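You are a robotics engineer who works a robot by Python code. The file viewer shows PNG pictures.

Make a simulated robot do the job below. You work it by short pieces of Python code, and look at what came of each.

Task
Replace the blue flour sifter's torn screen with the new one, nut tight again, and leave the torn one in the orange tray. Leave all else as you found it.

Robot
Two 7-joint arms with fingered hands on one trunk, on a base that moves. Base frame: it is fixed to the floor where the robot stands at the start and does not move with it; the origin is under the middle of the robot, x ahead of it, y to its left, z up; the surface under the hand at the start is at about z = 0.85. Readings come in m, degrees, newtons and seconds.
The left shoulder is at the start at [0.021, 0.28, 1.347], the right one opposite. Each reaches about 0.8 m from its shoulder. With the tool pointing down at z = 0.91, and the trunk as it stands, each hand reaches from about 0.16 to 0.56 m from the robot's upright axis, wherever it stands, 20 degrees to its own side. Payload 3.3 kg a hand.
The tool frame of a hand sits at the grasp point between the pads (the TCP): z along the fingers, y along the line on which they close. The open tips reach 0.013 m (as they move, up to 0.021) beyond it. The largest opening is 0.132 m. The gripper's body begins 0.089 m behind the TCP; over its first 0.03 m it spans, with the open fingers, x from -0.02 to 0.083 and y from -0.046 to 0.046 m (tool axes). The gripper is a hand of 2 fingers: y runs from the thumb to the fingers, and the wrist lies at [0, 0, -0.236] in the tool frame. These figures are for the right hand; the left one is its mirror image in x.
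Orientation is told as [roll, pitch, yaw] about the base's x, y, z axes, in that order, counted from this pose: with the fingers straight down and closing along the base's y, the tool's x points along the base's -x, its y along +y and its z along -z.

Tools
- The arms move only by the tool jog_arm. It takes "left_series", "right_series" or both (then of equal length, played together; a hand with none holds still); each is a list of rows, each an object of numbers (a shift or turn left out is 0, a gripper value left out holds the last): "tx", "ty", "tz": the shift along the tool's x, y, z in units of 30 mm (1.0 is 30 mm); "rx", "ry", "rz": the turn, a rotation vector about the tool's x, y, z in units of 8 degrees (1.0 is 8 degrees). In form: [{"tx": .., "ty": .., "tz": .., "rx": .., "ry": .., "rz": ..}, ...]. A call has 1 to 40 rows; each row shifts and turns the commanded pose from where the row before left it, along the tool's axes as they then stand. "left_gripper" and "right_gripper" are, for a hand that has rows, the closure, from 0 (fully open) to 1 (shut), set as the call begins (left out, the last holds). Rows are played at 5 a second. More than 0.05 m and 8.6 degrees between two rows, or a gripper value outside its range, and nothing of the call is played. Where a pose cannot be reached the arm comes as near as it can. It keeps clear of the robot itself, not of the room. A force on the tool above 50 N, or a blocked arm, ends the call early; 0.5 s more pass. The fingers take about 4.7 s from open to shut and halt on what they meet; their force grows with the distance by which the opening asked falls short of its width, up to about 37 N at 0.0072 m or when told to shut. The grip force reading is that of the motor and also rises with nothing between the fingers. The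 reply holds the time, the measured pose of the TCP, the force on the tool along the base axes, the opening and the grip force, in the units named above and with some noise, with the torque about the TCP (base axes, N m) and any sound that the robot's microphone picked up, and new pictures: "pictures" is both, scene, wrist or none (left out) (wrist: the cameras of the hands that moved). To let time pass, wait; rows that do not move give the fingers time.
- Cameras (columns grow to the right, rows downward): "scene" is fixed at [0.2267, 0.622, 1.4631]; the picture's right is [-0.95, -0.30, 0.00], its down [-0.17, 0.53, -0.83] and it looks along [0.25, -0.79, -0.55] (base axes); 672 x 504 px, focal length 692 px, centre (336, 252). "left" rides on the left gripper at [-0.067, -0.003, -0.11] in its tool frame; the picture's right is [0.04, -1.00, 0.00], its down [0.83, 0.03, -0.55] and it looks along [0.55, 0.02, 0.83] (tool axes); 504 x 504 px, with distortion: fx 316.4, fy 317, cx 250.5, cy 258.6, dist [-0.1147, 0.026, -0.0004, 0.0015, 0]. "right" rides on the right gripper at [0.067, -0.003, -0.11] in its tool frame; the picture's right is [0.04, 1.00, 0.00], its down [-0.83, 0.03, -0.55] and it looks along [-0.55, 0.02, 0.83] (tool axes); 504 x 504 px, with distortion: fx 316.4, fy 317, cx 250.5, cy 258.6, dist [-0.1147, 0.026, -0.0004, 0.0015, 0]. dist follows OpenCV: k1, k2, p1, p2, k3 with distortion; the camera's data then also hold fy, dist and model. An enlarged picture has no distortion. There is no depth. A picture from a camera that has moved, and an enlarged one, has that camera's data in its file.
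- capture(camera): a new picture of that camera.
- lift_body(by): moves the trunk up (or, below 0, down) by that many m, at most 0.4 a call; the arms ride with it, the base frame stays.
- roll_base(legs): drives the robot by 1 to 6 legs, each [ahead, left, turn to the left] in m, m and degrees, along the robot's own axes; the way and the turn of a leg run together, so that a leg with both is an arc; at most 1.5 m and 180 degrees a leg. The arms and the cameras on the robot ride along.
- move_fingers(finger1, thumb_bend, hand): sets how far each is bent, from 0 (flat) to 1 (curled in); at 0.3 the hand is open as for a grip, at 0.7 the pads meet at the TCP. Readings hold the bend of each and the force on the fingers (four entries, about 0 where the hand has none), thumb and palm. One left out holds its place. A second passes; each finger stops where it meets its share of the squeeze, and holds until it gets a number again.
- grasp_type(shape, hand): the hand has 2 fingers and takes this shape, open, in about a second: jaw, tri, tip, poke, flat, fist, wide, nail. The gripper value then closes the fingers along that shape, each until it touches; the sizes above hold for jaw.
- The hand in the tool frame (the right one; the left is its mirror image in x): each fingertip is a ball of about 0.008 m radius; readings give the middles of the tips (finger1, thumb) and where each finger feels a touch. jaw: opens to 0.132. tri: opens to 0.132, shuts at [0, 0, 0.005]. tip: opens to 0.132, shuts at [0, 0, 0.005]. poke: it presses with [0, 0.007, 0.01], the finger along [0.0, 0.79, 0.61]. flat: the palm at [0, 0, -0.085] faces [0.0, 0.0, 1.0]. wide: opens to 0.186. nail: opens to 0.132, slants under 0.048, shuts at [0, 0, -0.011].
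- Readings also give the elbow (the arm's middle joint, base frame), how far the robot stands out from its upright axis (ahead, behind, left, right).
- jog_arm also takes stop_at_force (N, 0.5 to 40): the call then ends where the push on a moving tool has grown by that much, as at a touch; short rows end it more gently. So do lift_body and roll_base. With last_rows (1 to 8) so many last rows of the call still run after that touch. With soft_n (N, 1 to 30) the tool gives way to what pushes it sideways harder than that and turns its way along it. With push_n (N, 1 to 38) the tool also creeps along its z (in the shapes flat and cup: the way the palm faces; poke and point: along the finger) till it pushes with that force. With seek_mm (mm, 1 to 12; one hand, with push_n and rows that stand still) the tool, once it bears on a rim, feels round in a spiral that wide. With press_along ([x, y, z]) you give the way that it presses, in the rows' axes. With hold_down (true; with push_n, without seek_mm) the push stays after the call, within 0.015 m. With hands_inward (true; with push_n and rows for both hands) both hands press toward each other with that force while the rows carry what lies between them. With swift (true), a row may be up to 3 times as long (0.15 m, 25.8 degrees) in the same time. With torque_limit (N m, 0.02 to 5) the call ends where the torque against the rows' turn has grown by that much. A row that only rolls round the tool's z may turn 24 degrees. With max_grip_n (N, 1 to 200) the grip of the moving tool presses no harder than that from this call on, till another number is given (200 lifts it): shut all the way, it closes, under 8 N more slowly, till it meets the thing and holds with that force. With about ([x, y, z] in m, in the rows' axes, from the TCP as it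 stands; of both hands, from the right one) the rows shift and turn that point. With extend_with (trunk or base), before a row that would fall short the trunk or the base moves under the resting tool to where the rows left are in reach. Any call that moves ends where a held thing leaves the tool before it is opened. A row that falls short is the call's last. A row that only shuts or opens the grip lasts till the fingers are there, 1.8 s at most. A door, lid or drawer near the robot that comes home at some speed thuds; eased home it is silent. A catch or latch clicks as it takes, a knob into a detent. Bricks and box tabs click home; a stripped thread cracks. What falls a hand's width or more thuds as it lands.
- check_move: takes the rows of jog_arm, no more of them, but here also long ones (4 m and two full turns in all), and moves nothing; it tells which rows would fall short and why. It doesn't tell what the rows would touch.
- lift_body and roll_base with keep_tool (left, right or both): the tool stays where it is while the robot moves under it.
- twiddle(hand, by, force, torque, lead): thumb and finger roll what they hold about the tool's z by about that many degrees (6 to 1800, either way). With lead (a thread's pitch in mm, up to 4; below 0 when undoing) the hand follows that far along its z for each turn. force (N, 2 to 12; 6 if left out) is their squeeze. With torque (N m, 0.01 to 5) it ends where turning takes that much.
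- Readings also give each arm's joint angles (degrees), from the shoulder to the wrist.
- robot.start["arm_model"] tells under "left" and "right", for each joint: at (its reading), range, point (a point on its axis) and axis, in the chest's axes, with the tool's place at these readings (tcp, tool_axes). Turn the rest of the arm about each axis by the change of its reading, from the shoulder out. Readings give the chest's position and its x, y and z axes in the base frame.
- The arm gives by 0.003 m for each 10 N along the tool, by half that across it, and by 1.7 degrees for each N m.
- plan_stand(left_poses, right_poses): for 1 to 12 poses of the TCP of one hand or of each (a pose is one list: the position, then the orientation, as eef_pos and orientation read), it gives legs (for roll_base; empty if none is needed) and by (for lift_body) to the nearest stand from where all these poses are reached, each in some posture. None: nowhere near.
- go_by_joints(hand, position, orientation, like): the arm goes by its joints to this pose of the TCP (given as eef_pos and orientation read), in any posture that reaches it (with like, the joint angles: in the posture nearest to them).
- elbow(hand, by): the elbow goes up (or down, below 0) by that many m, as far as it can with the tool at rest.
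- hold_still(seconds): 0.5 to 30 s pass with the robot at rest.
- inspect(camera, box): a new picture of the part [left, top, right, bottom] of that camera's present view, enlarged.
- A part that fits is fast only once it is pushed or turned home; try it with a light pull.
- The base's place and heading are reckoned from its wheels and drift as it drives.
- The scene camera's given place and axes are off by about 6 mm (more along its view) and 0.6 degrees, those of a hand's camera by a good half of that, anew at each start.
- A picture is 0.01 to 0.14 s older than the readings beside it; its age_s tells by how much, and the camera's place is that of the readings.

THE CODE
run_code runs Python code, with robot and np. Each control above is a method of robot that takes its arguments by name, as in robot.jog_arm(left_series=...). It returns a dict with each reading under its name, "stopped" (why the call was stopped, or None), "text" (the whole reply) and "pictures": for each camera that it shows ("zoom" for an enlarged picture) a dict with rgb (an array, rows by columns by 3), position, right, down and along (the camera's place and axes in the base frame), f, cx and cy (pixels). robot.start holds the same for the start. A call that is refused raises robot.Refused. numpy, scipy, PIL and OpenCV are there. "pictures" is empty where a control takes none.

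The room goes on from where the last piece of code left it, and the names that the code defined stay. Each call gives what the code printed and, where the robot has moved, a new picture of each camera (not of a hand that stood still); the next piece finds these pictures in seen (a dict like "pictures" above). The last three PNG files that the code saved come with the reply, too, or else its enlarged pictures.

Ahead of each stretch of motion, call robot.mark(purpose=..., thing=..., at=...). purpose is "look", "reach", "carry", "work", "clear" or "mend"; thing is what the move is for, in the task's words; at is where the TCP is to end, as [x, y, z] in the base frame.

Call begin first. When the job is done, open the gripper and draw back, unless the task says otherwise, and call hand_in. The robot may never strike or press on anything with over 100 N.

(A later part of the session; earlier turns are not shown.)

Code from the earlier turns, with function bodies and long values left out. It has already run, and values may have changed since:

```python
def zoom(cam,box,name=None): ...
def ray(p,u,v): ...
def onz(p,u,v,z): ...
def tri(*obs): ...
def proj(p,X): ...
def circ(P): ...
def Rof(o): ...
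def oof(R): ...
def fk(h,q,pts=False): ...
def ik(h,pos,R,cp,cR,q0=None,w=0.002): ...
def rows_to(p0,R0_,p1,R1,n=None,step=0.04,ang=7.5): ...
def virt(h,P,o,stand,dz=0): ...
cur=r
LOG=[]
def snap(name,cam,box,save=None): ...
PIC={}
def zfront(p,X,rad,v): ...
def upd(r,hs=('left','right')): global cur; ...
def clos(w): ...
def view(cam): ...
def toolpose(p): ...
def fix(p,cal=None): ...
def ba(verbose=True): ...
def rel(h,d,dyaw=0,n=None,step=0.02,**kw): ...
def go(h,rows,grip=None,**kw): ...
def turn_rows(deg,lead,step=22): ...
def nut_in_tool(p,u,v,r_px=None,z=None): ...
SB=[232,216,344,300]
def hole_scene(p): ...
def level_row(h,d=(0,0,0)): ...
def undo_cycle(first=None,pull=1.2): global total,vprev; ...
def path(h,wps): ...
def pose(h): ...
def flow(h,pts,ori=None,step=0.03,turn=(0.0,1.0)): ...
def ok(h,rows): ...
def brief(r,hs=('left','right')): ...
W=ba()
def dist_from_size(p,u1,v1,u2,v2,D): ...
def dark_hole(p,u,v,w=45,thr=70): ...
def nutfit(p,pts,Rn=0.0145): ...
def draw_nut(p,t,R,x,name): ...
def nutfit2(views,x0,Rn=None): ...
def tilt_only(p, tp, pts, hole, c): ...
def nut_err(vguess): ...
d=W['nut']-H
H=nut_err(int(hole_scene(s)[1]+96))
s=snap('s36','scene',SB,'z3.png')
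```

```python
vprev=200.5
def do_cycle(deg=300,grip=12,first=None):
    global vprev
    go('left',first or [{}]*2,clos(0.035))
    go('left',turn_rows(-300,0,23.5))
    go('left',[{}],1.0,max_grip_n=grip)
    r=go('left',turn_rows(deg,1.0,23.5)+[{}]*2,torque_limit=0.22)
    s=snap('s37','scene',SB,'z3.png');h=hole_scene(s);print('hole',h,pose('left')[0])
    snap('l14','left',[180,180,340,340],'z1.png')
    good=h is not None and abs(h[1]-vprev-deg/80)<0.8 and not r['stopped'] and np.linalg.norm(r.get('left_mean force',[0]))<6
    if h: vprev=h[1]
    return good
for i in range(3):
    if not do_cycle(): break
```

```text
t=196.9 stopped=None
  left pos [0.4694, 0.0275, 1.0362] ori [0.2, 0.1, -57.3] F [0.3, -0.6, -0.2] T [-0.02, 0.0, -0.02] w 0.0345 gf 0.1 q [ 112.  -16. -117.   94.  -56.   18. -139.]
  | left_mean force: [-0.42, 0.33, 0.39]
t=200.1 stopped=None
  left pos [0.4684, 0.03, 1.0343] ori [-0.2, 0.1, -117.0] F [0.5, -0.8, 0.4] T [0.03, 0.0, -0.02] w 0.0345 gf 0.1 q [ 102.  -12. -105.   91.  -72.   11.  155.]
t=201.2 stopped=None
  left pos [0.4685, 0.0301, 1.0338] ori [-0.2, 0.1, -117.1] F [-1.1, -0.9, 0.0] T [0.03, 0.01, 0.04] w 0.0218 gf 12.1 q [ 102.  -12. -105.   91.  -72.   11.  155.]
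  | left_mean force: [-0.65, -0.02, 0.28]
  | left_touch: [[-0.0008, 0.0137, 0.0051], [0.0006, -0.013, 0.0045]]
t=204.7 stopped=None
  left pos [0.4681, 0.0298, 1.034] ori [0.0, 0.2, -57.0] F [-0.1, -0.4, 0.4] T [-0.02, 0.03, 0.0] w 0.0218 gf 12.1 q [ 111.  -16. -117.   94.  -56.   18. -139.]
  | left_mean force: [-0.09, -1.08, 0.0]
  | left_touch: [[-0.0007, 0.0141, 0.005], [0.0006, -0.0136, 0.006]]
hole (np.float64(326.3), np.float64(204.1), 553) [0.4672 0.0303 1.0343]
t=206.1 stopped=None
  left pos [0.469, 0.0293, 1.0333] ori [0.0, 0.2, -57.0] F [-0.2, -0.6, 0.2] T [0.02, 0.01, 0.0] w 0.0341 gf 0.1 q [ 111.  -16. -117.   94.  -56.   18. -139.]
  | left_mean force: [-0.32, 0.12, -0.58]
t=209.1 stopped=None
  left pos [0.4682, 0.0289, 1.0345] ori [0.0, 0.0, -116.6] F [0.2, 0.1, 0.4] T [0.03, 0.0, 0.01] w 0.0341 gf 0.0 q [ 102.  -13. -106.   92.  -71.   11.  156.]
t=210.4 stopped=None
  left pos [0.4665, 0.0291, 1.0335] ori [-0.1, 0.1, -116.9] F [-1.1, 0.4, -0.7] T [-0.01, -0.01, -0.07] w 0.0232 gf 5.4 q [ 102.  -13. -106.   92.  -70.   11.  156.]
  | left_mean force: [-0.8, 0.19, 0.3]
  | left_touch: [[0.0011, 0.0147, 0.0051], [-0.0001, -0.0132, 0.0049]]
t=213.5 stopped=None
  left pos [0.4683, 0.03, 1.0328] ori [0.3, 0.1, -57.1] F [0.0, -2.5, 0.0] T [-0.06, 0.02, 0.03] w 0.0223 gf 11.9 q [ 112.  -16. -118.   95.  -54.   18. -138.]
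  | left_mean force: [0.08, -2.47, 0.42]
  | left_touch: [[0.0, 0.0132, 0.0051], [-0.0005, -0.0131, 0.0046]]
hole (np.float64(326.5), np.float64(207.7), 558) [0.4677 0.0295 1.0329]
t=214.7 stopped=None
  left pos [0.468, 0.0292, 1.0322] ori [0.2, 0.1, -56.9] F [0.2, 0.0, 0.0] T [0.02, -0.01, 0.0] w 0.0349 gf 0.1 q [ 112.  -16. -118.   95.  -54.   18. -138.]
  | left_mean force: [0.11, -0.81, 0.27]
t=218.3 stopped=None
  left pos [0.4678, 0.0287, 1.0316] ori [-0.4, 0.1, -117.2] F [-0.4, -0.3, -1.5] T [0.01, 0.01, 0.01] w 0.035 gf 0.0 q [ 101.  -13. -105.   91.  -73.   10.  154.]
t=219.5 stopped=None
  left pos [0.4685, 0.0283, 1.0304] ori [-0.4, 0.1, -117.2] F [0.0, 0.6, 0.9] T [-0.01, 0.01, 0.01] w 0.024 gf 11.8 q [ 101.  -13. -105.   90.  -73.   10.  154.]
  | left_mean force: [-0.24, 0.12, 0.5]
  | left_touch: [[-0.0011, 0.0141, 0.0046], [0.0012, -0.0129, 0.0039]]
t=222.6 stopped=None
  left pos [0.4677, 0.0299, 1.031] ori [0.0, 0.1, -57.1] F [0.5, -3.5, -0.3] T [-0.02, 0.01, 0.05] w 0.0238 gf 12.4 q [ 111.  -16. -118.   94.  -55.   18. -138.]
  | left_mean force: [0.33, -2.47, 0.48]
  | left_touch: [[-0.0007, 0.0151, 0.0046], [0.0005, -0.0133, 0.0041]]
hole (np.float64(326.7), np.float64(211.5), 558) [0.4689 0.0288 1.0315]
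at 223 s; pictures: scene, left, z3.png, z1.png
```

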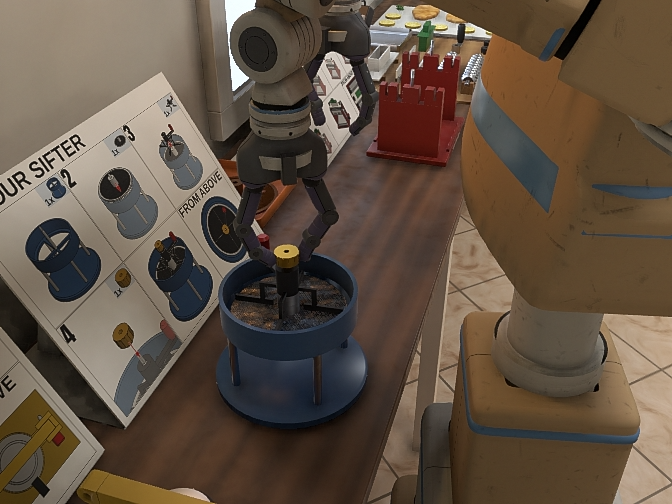

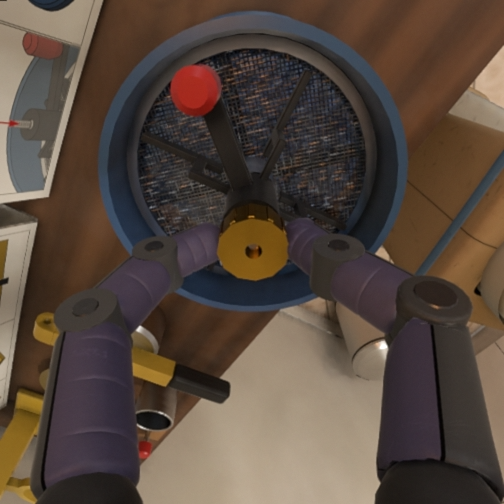

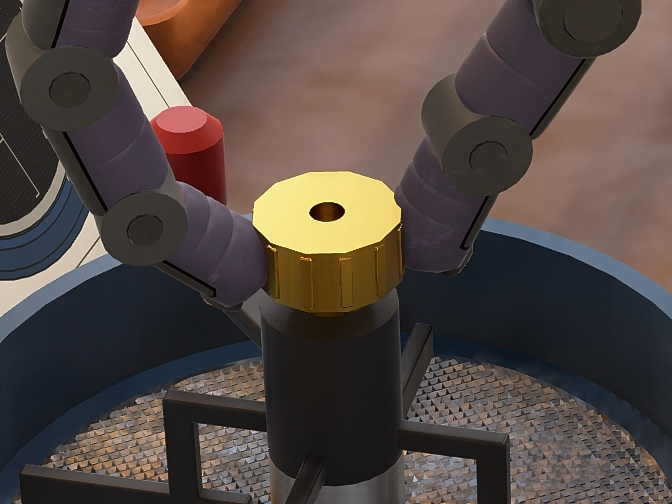

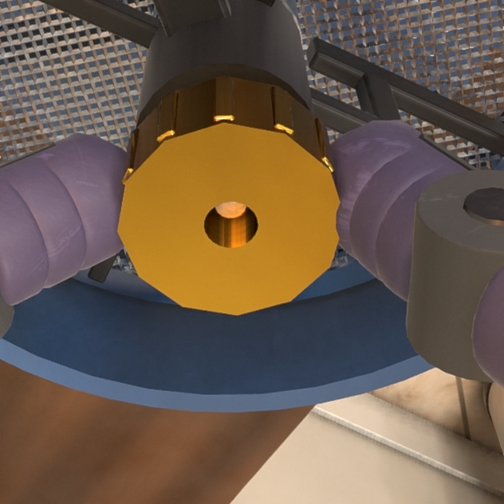

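```python
go('left',rel('left',[0,-0.0004,0.001],n=1)+[{}],clos(0.035))
go('left',turn_rows(-300,0,23.5))
go('left',[{}]*3,1.0,max_grip_n=22)
r=go('left',turn_rows(200,1.0,23.5),torque_limit=0.2)
if not r['stopped']:
    r=go('left',turn_rows(90,1.0,3),torque_limit=0.24)
s=snap('s38','scene',SB,'z3.png');print(hole_scene(s),pose('left')[0])
snap('l15','left',[180,180,340,340],'z1.png');snap('s38a','scene',[200,220,400,430],'z2.png');
```

```text
t=223.5 stopped=None
  left pos [0.4681, 0.0286, 1.0326] ori [0.1, 0.2, -56.9] F [0.4, 0.7, -0.4] T [0.0, 0.01, -0.02] w 0.032 gf 0.0 q [ 112.  -16. -118.   94.  -55.   18. -138.]
t=226.6 stopped=None
  left pos [0.4684, 0.0292, 1.0311] ori [-0.1, 0.1, -116.8] F [-0.6, -0.1, -0.1] T [-0.01, 0.0, 0.0] w 0.0354 gf 0.0 q [  99.  -12. -104.   90.  -75.    9.  154.]
t=227.9 stopped=None
  left pos [0.468, 0.0295, 1.0307] ori [-0.2, 0.1, -117.2] F [-0.2, 1.0, 0.1] T [-0.01, 0.04, -0.05] w 0.0237 gf 22.1 q [  99.  -12. -104.   90.  -75.    9.  153.]
  | left_mean force: [-0.11, 0.27, 0.12]
  | left_touch: [[-0.0003, 0.0142, 0.005], [-0.0003, -0.0142, 0.0042]]
t=230.2 stopped=None
  left pos [0.4675, 0.0294, 1.0297] ori [0.2, -0.3, 42.9] F [3.0, -0.1, 0.3] T [-0.05, -0.02, 0.03] w 0.0232 gf 22.1 q [ 112.  -16. -118.   95.  -54.   18.  -38.]
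  | left_touch: [[0.0014, 0.0126, 0.0038], [-0.0006, -0.0127, 0.0039]]
t=238.2 stopped=stopped in row 26 (left hand): the torque grew by the amount asked; the commanded pose is now the measured one
  left pos [0.4672, 0.0295, 1.0295] ori [0.0, 0.3, -30.4] F [-0.7, 0.1, -0.6] T [0.02, 0.02, 0.18] w 0.0227 gf 22.0 q [ 111.  -16. -117.   94.  -56.   18. -112.]
  | left_touch: [[0.0006, 0.0126, 0.0042], [-0.0003, -0.0137, 0.0036]]
  | stopped in row 26 (left hand): the torque grew by the amount asked; the commanded pose is now the measured one
(np.float64(326.8), np.float64(214.6), 556) [0.4678 0.0286 1.0304]
at 238 s; pictures: scene, left, z3.png, z1.png, z2.png
```

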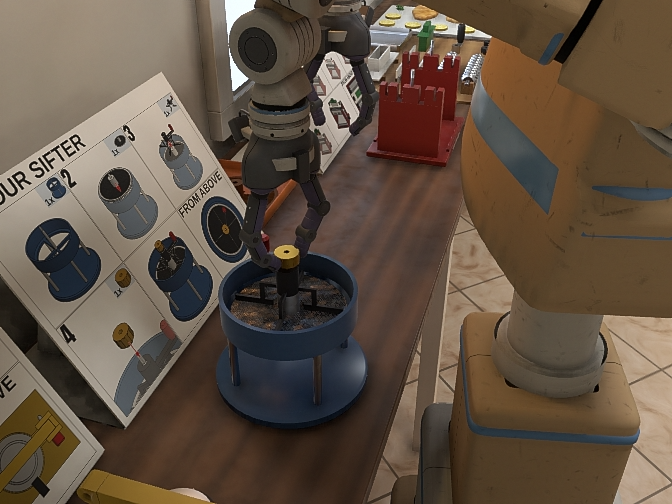

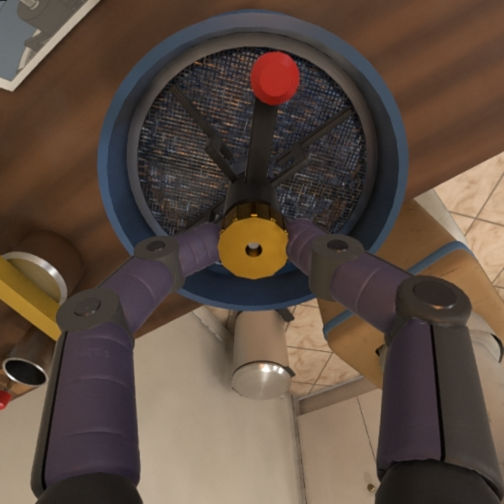

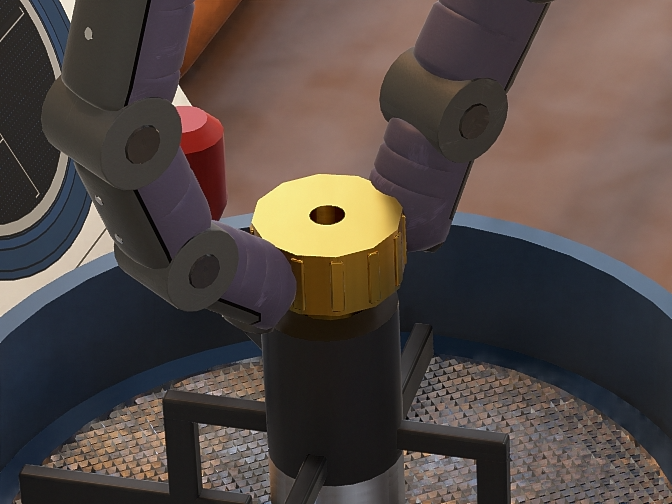

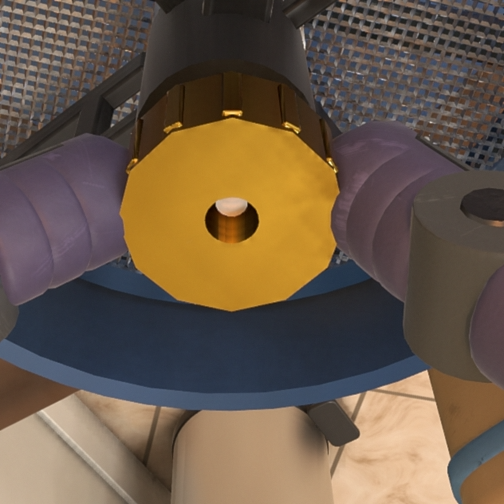

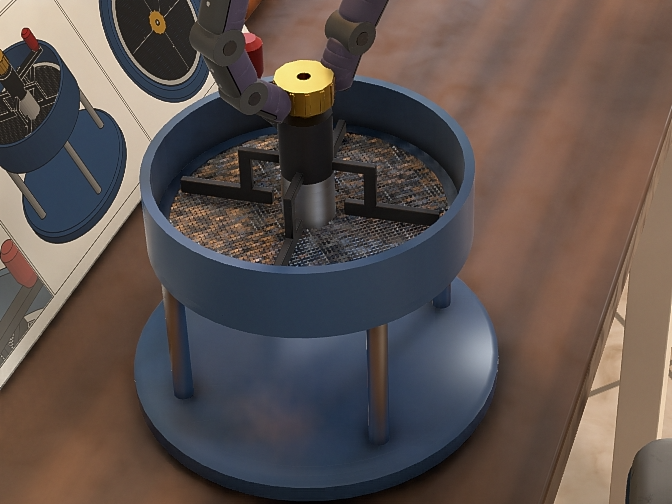

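```python
for i,st_ in enumerate((4,2.5,2.5,2.5,2.5)):
    r=go('left',[{'rz':st_/8}])
    if r['left_wrist_torque'][2]>=0.34 or r['stopped']: break
s=snap('s39','scene',SB,'z3.png');print(hole_scene(s),pose('left')[0])
snap('l16','left',[180,180,340,340],'z1.png');snap('s39a','scene',[200,220,400,430],'z2.png');
```

```text
t=238.7 stopped=None
  left pos [0.4673, 0.0295, 1.0295] ori [0.0, 0.4, -34.1] F [-1.0, 1.2, 1.0] T [0.01, -0.01, 0.28] w 0.0227 gf 22.3 q [ 111.  -16. -118.   94.  -55.   18. -116.]
  | left_touch: [[-0.0008, 0.0125, 0.0028], [0.0006, -0.0128, 0.0038]]
t=239.3 stopped=None
  left pos [0.4673, 0.0293, 1.0294] ori [-0.1, 0.2, -36.8] F [0.7, 1.4, 1.5] T [0.01, 0.0, 0.34] w 0.023 gf 22.1 q [ 111.  -16. -117.   94.  -56.   18. -119.]
  | left_touch: [[-0.001, 0.0135, 0.0042], [0.0011, -0.0131, 0.0038]]
(np.float64(326.8), np.float64(214.6), 555) [0.4679 0.0293 1.0298]
at 239 s; pictures: scene, left, z3.png, z1.png, z2.png
```

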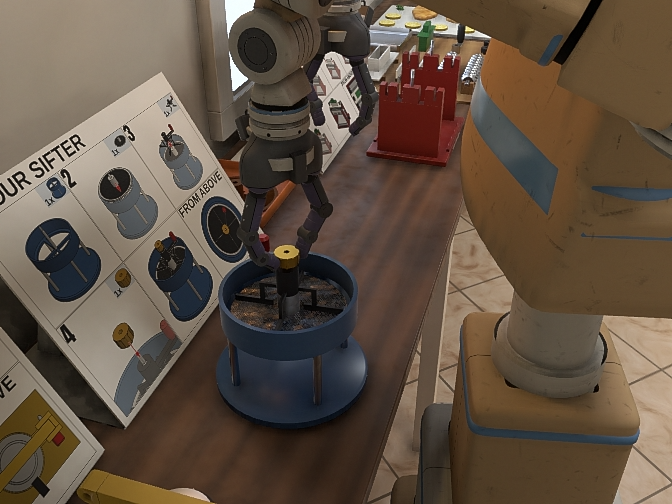

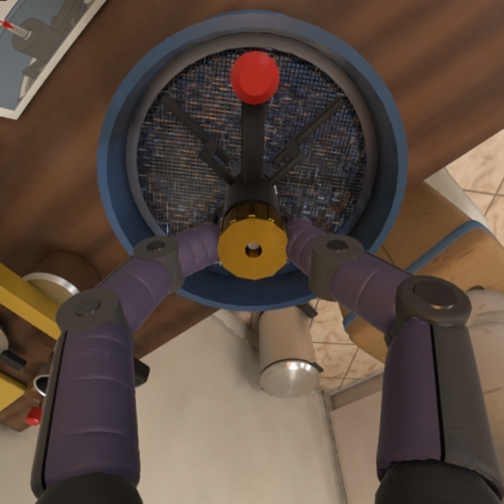

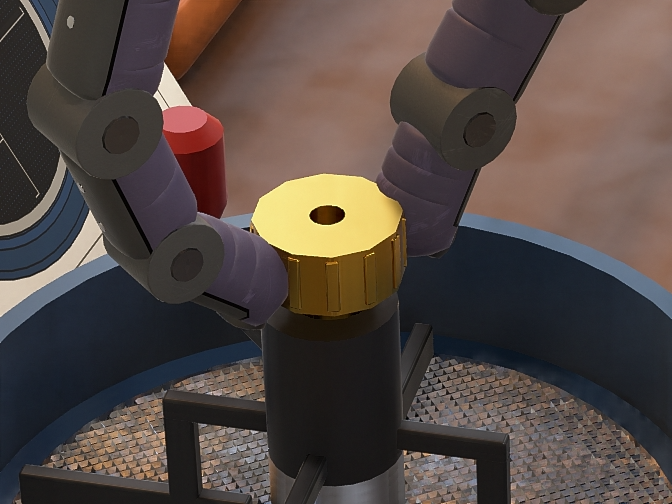

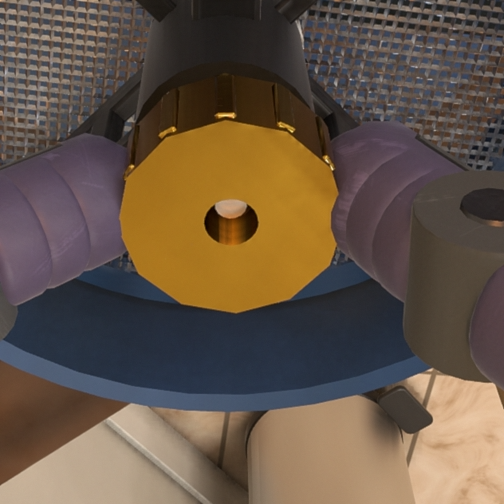

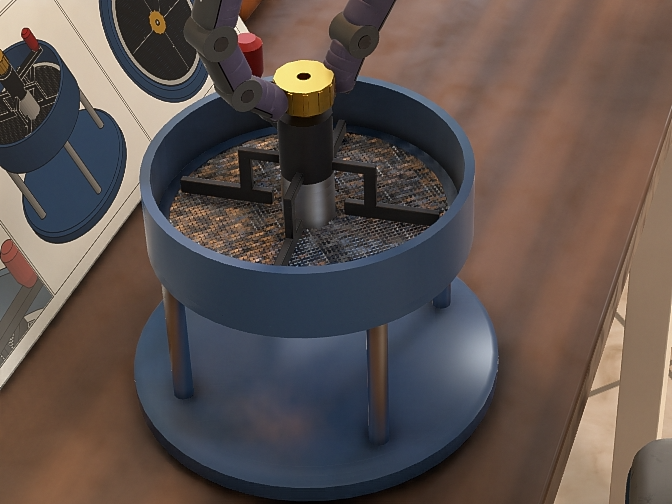

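```python
r=go('left',[{'rz':3/8}])
robot.mark(purpose='clear',thing='nut',at=[0.49,0.22,1.17])
go('left',[{}]*4,clos(0.045))
assert cur['left_gripper_width']>0.033
p=pose('left')[0]
rows=flow('left',[[p[0],p[1],1.075],[0.473,0.08,1.13],[0.49,0.22,1.17]],None,step=0.028)
if ok('left',rows): go('left',rows,0.0)
snap('f1','scene',[200,220,400,430],'z1.png');snap('f2','scene',[190,130,320,228],'z2.png');s=snap('f3','scene',SB,'z3.png');print(hole_scene(s))
print([l for t in LOG for l in t.split('\n') if 'sound' in l.lower() or 'heard' in l.lower()])
```

```text
t=239.8 stopped=None
  left pos [0.4674, 0.0294, 1.0294] ori [-0.2, 0.5, -39.7] F [0.3, 1.4, 2.1] T [0.01, 0.0, 0.31] w 0.023 gf 22.0 q [ 111.  -16. -118.   94.  -56.   18. -122.]
  | left_touch: [[-0.0015, 0.0129, 0.0043], [0.0009, -0.0134, 0.0042]]
t=241.5 stopped=None
  left pos [0.4676, 0.0296, 1.0293] ori [0.0, 0.5, -40.2] F [0.1, 0.2, 0.1] T [0.03, -0.02, 0.0] w 0.0467 gf 0.0 q [ 111.  -16. -118.   94.  -56.   18. -122.]
  | left_mean force: [-0.15, 0.3, 0.33]
every row is in reach
t=244.5 stopped=None
  left pos [0.489, 0.2206, 1.1691] ori [0.0, 0.3, -40.2] F [0.1, -0.1, -0.2] T [-0.02, 0.0, -0.04] w 0.1312 gf 0.0 q [ 131.   18. -119.  108.  -65.   33. -146.]
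(np.float64(326.9), np.float64(214.7), 556)
[]
at 245 s; pictures: scene, left, z1.png, z2.png, z3.png
```

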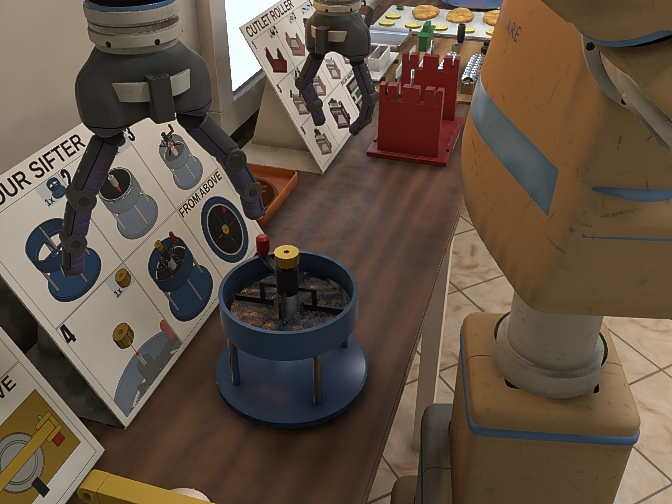

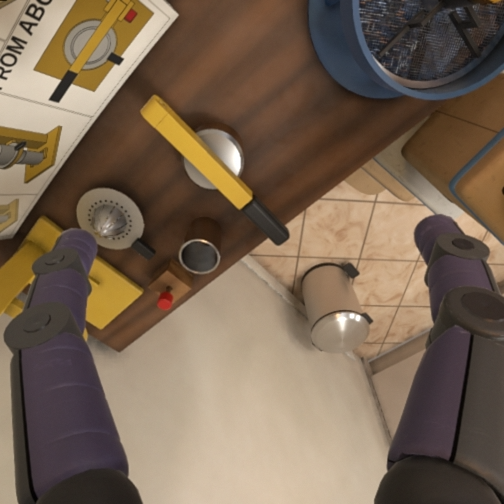

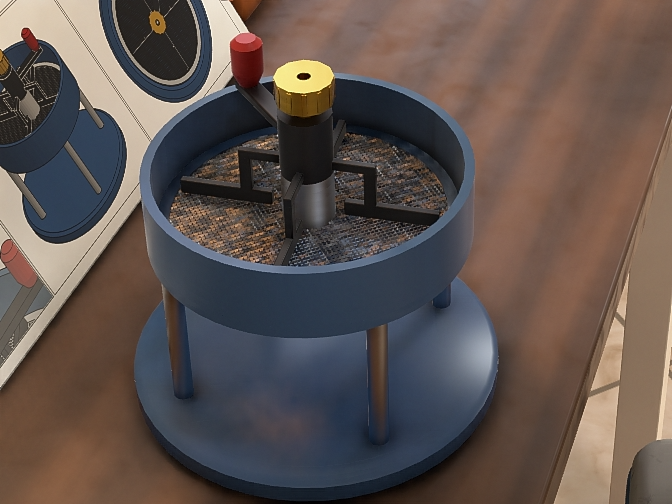

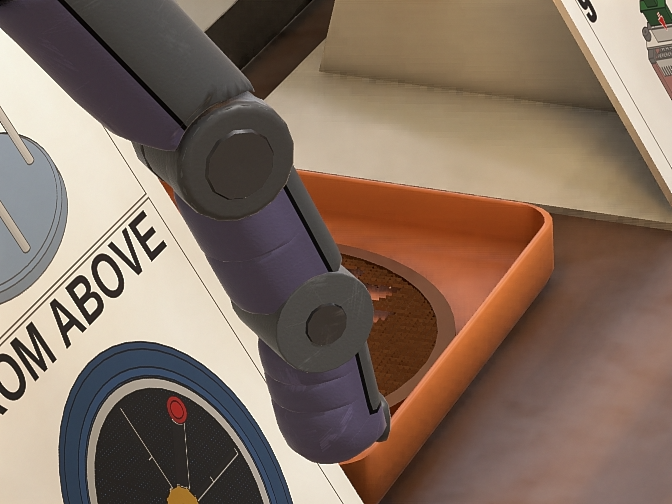

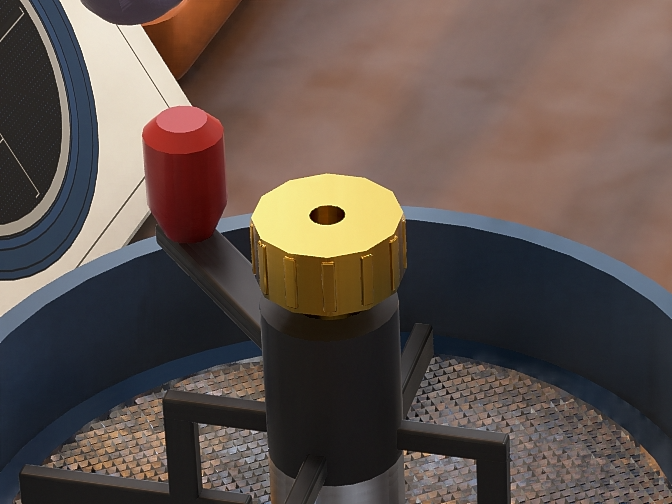

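Request:
hand_in()

```text
Handed in.
```

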